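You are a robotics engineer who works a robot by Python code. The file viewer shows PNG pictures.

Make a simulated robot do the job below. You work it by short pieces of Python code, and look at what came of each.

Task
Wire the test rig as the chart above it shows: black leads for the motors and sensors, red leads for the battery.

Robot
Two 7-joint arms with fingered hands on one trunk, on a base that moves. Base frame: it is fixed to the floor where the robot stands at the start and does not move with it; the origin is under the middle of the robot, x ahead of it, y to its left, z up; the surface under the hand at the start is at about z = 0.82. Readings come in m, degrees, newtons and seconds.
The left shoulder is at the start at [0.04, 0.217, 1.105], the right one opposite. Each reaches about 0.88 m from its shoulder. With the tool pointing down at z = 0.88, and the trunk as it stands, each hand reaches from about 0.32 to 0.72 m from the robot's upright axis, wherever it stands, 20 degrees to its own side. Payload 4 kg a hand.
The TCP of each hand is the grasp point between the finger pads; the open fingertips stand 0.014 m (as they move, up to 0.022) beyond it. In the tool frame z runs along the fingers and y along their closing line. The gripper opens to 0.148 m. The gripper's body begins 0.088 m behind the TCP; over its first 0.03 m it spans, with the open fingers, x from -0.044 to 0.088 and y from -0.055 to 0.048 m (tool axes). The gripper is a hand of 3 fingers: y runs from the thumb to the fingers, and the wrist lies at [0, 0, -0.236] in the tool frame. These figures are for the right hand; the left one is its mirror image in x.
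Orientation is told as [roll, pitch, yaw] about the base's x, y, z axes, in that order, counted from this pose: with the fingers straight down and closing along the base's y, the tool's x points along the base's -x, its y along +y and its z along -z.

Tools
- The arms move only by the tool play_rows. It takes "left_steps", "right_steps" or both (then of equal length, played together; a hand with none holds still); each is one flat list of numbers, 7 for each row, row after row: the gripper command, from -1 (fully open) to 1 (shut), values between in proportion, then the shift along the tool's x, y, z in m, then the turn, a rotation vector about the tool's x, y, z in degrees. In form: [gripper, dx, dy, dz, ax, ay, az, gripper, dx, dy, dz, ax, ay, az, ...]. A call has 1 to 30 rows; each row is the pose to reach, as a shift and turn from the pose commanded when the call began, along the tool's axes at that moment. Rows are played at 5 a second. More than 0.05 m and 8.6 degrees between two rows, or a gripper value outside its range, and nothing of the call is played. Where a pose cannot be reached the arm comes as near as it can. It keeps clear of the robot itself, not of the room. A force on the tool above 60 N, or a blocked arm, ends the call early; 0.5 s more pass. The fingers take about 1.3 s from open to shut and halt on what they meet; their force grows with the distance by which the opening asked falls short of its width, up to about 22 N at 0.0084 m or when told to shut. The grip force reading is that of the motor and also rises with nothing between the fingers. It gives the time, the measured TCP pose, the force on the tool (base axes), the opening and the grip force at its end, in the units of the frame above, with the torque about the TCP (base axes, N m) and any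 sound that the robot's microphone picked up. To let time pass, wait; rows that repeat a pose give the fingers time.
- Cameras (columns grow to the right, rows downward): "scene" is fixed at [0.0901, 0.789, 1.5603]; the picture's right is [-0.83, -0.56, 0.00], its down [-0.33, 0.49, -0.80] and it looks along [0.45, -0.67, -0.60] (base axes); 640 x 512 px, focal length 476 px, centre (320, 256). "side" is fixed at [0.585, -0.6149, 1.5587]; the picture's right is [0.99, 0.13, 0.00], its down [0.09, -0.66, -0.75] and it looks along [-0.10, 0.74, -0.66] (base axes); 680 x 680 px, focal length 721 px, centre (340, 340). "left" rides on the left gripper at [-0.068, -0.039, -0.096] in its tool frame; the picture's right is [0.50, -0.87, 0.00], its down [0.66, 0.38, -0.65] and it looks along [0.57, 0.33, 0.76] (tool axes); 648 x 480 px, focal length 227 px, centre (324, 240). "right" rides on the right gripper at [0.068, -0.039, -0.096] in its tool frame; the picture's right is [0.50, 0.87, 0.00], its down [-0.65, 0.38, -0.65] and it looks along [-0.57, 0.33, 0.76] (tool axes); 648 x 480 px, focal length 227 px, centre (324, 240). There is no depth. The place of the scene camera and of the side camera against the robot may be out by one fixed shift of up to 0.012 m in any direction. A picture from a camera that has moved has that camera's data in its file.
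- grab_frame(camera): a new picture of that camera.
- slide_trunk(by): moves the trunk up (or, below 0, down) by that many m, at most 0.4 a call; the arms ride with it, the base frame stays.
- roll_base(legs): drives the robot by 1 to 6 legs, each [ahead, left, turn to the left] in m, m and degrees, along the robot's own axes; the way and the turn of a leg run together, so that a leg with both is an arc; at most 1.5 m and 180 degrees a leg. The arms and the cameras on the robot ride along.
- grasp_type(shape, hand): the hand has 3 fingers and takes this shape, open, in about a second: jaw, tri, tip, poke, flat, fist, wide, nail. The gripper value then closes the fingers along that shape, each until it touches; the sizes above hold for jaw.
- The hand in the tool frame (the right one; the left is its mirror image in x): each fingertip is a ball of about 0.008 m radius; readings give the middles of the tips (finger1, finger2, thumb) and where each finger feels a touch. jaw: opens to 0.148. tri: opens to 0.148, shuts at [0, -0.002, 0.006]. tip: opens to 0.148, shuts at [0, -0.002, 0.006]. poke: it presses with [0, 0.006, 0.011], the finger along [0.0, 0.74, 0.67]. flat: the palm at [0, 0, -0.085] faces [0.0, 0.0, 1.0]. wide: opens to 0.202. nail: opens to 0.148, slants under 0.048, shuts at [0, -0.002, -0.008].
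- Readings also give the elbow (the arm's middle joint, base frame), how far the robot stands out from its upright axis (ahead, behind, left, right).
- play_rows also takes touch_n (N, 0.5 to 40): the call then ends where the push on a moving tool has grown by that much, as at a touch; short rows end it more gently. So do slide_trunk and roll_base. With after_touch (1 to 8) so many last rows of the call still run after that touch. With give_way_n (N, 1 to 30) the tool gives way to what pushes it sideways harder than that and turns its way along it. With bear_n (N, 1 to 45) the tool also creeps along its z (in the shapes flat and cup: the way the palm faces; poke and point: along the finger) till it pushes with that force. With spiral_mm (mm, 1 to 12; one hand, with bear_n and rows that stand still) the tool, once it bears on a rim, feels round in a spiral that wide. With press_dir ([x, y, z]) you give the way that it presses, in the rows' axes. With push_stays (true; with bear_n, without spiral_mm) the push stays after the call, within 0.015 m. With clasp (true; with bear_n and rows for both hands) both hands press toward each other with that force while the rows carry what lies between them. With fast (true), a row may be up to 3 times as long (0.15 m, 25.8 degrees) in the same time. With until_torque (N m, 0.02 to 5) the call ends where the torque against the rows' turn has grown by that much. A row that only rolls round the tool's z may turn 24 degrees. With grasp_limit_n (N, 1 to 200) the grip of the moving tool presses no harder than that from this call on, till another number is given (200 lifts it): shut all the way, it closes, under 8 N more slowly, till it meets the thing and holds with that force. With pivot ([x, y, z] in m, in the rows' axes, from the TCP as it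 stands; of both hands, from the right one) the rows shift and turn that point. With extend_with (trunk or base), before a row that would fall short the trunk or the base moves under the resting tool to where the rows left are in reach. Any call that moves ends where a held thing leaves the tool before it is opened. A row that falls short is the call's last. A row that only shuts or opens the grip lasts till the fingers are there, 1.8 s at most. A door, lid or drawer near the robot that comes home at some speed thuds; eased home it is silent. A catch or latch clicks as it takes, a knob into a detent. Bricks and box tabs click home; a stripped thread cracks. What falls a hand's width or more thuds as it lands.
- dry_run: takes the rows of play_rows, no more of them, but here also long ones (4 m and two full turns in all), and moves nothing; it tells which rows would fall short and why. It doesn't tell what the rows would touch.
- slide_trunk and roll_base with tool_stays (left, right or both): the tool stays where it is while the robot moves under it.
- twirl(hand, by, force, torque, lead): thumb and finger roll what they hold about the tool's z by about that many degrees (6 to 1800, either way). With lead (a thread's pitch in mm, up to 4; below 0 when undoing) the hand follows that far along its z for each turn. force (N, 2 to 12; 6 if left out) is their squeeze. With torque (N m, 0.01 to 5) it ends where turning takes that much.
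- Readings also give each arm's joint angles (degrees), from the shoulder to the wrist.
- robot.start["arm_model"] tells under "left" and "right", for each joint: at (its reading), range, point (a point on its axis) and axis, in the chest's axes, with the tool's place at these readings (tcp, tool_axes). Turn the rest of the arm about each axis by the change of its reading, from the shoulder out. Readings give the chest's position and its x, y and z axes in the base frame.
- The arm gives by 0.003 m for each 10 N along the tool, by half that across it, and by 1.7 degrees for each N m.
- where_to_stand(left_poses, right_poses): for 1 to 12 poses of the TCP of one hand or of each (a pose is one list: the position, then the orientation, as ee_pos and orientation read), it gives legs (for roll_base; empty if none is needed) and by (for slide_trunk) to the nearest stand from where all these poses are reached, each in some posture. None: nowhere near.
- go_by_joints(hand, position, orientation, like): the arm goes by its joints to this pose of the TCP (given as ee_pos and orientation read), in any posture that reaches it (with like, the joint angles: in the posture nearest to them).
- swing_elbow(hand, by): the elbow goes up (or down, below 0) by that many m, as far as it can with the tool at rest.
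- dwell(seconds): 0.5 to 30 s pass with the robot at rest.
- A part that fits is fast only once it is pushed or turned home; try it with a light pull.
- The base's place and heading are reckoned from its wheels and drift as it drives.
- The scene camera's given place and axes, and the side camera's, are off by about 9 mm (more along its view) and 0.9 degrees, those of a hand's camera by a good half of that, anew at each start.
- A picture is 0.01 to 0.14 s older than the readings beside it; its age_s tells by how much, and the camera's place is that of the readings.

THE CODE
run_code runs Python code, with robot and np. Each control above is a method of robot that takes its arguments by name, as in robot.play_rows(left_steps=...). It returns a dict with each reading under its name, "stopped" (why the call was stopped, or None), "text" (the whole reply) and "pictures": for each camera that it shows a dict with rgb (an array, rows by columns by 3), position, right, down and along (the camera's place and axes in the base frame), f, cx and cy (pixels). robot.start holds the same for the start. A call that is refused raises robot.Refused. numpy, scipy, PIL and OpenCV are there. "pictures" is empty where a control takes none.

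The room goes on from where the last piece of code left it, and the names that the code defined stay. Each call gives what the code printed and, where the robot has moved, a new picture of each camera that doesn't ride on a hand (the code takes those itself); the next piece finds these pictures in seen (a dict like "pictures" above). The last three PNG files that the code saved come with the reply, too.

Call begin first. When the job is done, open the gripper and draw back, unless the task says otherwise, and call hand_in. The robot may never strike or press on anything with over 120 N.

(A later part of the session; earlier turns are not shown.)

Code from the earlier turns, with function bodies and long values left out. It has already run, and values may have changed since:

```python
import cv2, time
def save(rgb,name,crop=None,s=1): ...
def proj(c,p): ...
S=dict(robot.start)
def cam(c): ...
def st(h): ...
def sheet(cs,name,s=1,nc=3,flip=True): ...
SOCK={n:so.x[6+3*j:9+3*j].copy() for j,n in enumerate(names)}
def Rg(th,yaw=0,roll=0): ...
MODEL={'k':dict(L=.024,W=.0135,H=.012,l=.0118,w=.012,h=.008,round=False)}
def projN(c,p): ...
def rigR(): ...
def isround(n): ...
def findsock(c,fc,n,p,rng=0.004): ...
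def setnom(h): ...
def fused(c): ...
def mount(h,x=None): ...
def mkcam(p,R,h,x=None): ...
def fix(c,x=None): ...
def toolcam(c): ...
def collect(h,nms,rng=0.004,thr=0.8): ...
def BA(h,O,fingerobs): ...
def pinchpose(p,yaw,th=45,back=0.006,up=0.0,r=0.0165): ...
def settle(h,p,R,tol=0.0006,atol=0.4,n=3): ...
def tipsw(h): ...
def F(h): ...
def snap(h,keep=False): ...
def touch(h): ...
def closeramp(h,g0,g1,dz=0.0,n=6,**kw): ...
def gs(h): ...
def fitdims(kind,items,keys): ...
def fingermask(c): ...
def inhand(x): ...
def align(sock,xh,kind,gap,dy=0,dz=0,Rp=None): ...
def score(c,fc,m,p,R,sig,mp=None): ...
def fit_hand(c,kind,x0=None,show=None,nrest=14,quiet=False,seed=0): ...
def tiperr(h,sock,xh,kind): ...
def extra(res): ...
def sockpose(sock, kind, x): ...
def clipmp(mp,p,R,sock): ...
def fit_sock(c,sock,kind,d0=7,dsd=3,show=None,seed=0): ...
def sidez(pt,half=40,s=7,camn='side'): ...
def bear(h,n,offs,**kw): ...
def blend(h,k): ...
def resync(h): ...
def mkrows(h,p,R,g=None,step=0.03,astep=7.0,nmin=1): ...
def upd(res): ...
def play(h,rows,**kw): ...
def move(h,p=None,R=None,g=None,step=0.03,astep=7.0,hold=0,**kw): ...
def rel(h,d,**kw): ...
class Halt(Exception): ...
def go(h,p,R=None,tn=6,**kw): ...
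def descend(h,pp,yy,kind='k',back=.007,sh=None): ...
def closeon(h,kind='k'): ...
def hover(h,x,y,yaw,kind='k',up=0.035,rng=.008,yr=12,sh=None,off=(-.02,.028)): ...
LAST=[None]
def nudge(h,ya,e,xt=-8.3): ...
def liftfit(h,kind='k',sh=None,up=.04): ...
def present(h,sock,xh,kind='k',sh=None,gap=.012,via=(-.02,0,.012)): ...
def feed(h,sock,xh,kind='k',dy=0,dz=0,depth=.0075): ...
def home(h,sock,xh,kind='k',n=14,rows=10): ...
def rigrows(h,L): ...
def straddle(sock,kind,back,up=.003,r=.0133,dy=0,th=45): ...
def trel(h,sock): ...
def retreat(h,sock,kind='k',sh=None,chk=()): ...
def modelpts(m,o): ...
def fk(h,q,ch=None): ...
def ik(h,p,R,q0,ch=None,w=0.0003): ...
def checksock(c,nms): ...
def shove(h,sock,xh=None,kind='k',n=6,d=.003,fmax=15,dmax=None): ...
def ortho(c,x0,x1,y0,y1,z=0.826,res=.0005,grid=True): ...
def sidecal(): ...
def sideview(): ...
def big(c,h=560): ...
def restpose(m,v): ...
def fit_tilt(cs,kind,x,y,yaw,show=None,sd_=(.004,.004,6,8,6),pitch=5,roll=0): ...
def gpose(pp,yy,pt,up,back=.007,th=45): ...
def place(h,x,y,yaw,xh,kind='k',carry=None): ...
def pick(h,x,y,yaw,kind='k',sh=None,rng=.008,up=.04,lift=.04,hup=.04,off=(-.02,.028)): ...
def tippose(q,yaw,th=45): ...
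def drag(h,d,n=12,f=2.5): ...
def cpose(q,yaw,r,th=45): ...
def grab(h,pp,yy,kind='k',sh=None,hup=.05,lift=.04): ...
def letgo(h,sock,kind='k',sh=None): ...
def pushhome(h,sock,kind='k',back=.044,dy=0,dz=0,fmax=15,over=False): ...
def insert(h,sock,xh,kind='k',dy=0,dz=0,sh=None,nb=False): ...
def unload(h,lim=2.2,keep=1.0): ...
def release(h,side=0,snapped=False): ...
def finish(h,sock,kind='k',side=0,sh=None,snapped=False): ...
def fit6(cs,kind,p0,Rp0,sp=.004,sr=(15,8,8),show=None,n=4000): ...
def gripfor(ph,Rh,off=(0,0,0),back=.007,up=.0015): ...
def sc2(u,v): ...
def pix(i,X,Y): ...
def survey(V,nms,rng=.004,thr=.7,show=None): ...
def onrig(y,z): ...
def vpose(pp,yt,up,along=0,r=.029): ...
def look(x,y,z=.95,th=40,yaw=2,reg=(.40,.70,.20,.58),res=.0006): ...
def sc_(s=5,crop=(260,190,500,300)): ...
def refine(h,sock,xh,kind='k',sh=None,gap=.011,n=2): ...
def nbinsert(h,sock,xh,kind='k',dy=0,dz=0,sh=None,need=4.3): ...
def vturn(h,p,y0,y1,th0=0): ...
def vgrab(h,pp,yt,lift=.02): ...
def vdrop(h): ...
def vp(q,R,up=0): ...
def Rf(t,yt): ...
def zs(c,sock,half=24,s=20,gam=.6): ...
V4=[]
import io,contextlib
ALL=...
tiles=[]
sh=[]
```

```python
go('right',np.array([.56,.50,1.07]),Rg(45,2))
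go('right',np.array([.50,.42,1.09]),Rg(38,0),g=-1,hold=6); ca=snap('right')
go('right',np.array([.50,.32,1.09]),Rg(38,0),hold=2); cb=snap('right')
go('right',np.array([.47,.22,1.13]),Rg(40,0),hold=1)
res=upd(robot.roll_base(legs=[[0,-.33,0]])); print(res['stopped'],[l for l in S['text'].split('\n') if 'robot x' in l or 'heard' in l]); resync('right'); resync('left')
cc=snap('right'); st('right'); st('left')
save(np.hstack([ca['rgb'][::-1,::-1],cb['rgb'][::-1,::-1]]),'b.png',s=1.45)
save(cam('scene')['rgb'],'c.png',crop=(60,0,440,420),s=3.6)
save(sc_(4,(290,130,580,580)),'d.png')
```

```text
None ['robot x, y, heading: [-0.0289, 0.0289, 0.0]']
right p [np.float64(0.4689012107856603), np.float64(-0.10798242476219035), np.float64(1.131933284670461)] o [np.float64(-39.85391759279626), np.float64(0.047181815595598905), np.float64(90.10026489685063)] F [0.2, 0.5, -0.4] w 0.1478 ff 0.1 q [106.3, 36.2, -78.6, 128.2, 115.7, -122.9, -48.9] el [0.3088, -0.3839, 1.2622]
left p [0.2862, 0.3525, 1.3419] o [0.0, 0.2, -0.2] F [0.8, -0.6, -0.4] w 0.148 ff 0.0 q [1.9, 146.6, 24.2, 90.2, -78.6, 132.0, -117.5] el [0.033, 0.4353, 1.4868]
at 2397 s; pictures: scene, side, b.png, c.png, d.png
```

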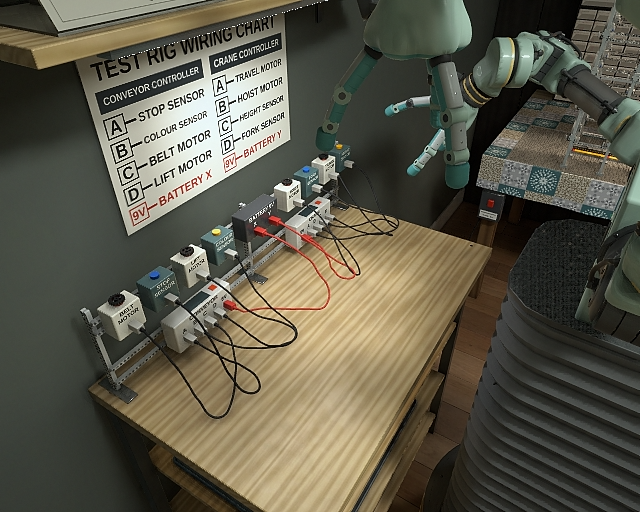

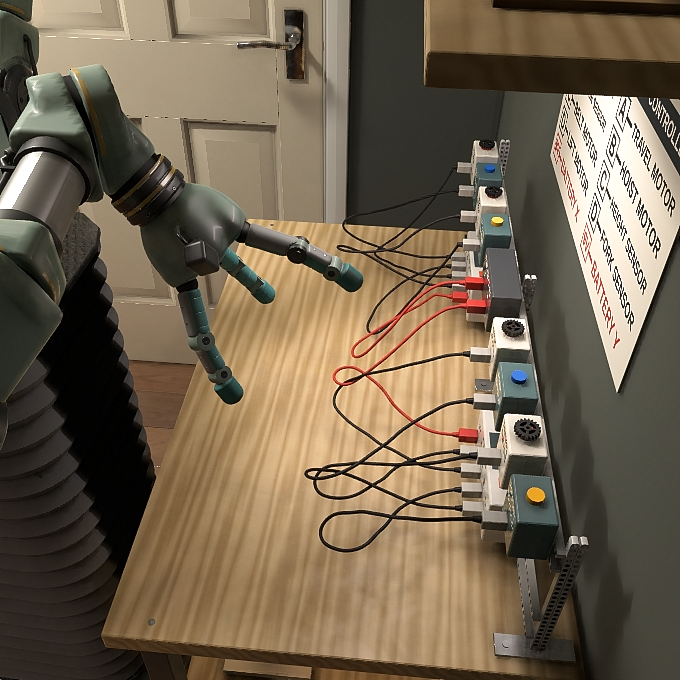

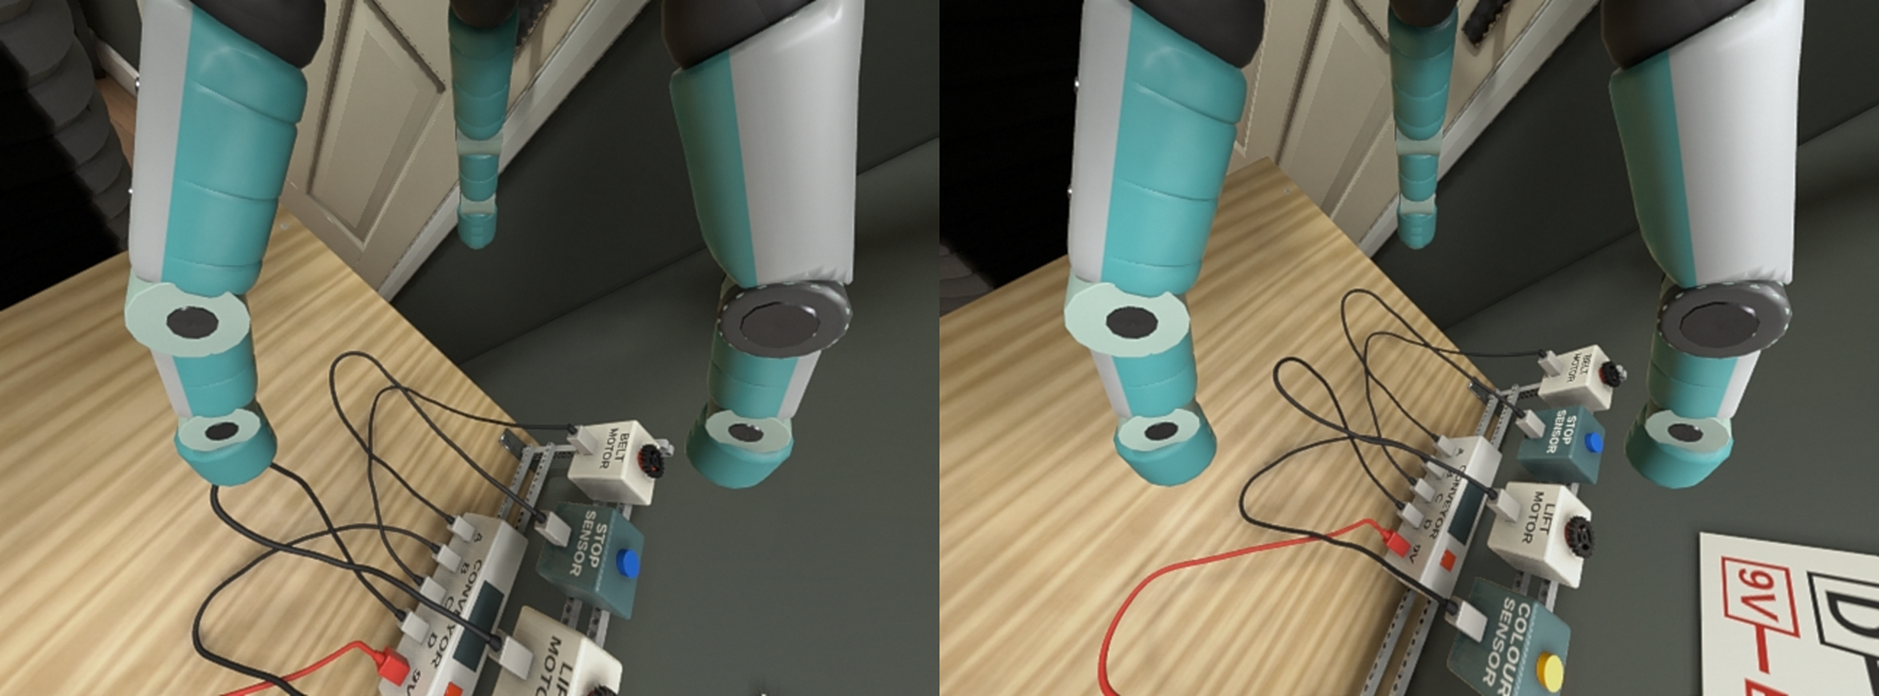

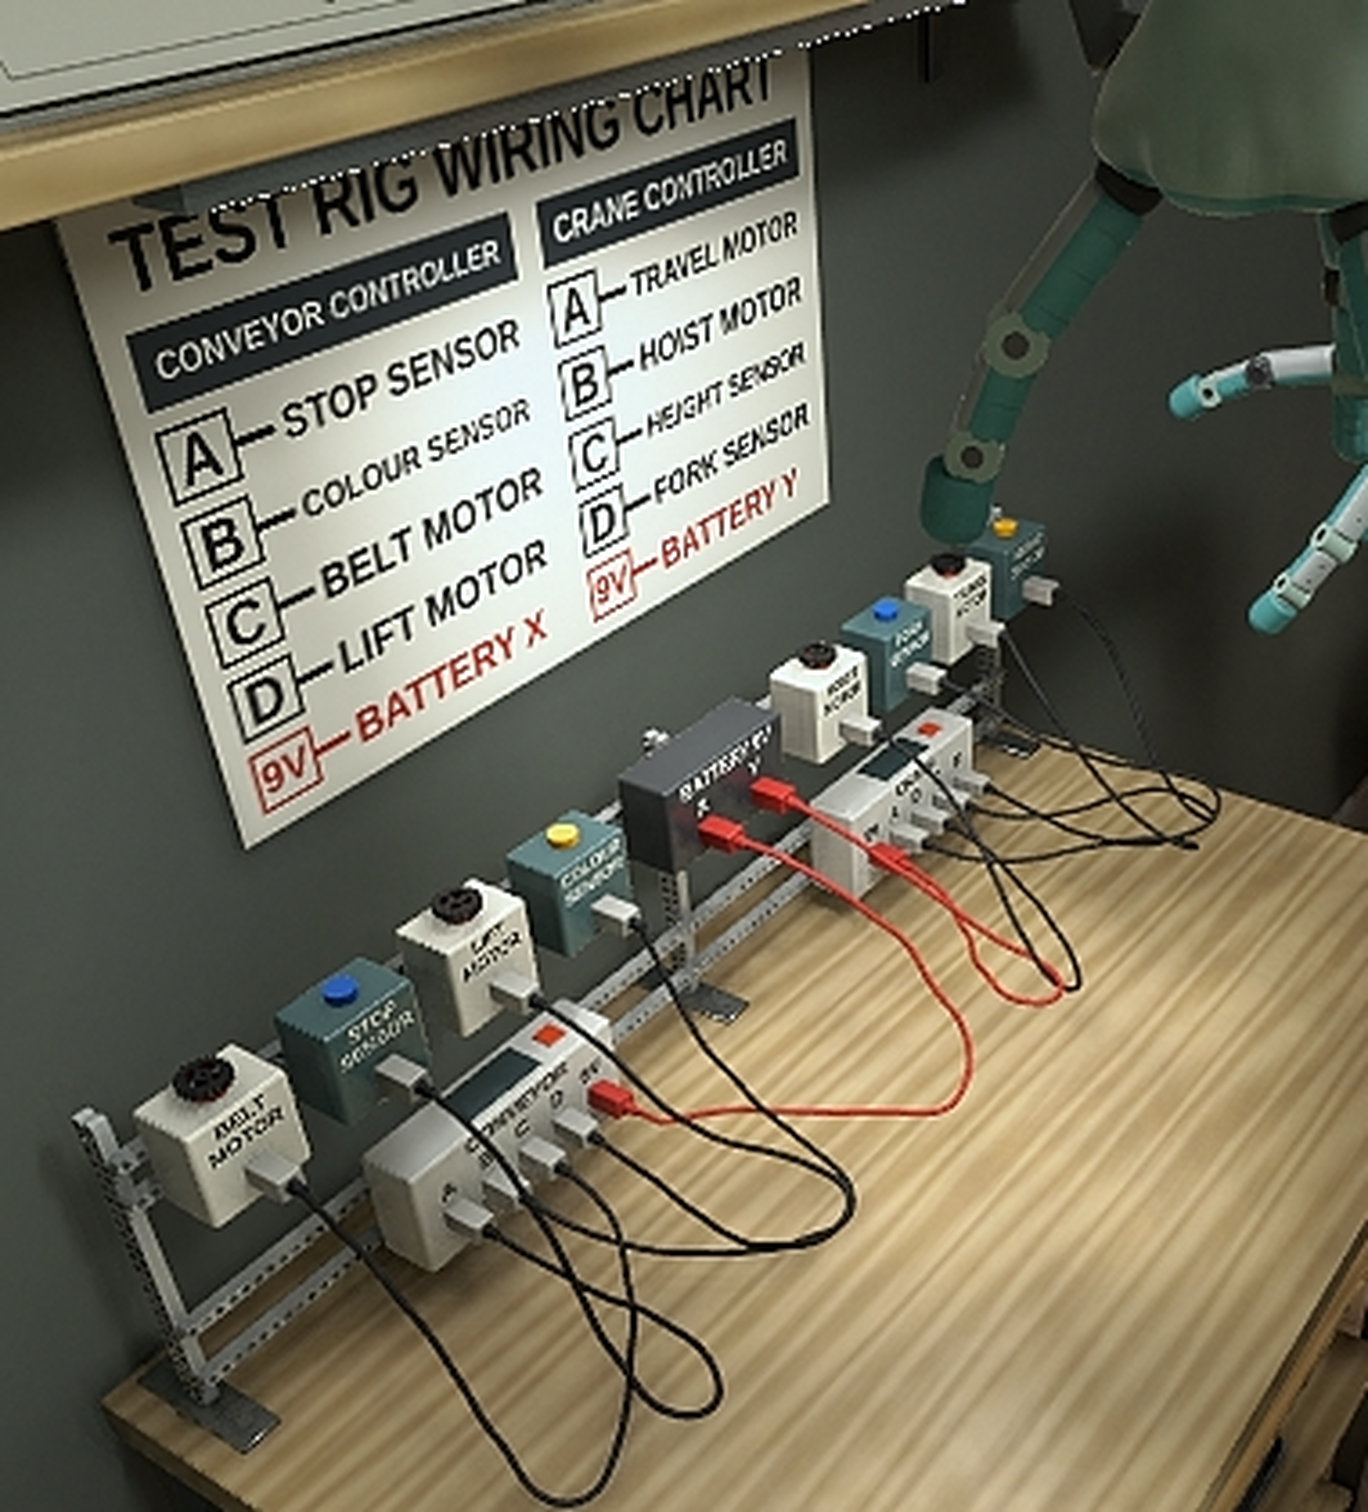

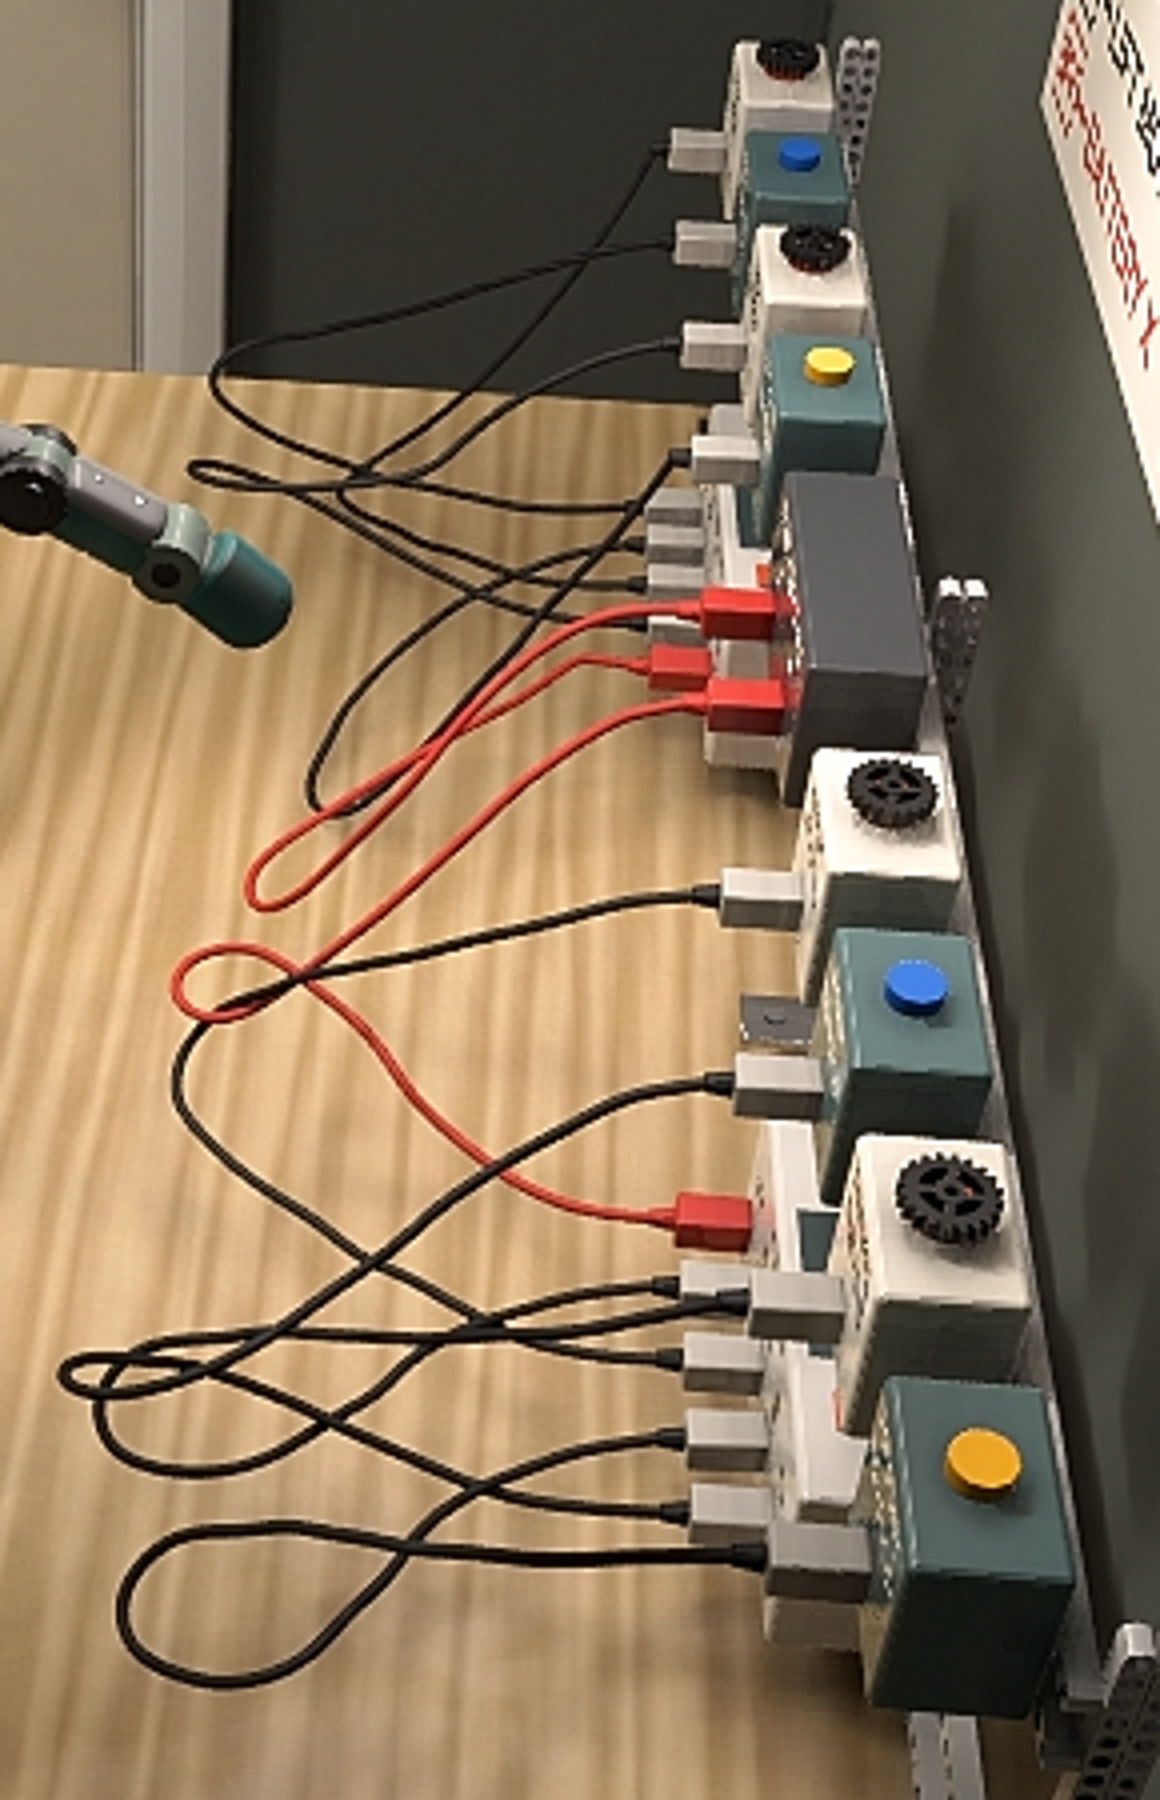

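```python
go('right',np.array([.44,-.16,1.20]),Rg(40,0),hold=1)
r=upd(robot.dwell(seconds=3)); st('right'); print([l for l in S['text'].split('\n') if 'heard' in l or 'touch' in l])
```

```text
right p [0.4394, -0.1592, 1.2003] o [-39.8, 0.1, 90.1] F [0.6, -0.2, 0.3] w 0.1478 ff 0.1 q [116.6, 44.6, -75.5, 128.0, 128.5, -123.7, -55.4] el [0.2595, -0.4258, 1.303]
[]
at 2404 s; pictures: scene, side
```

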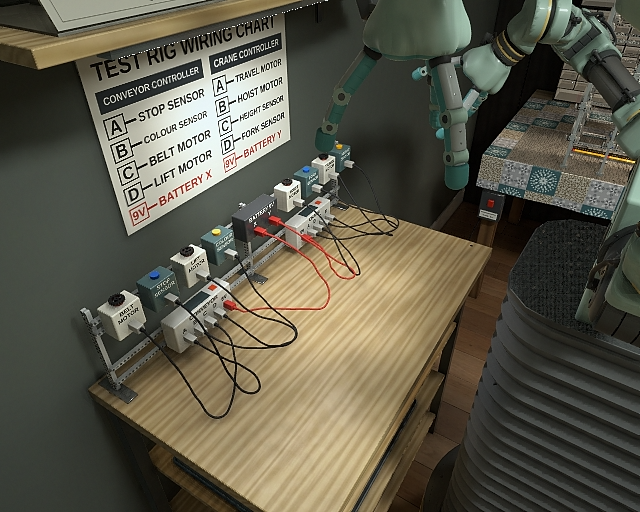

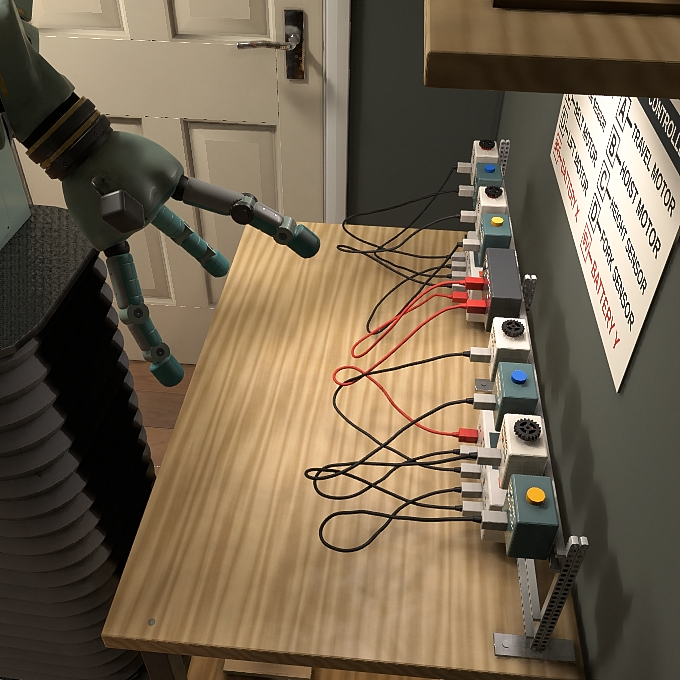

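Request:
hand_in()

```text
Handed in.
```

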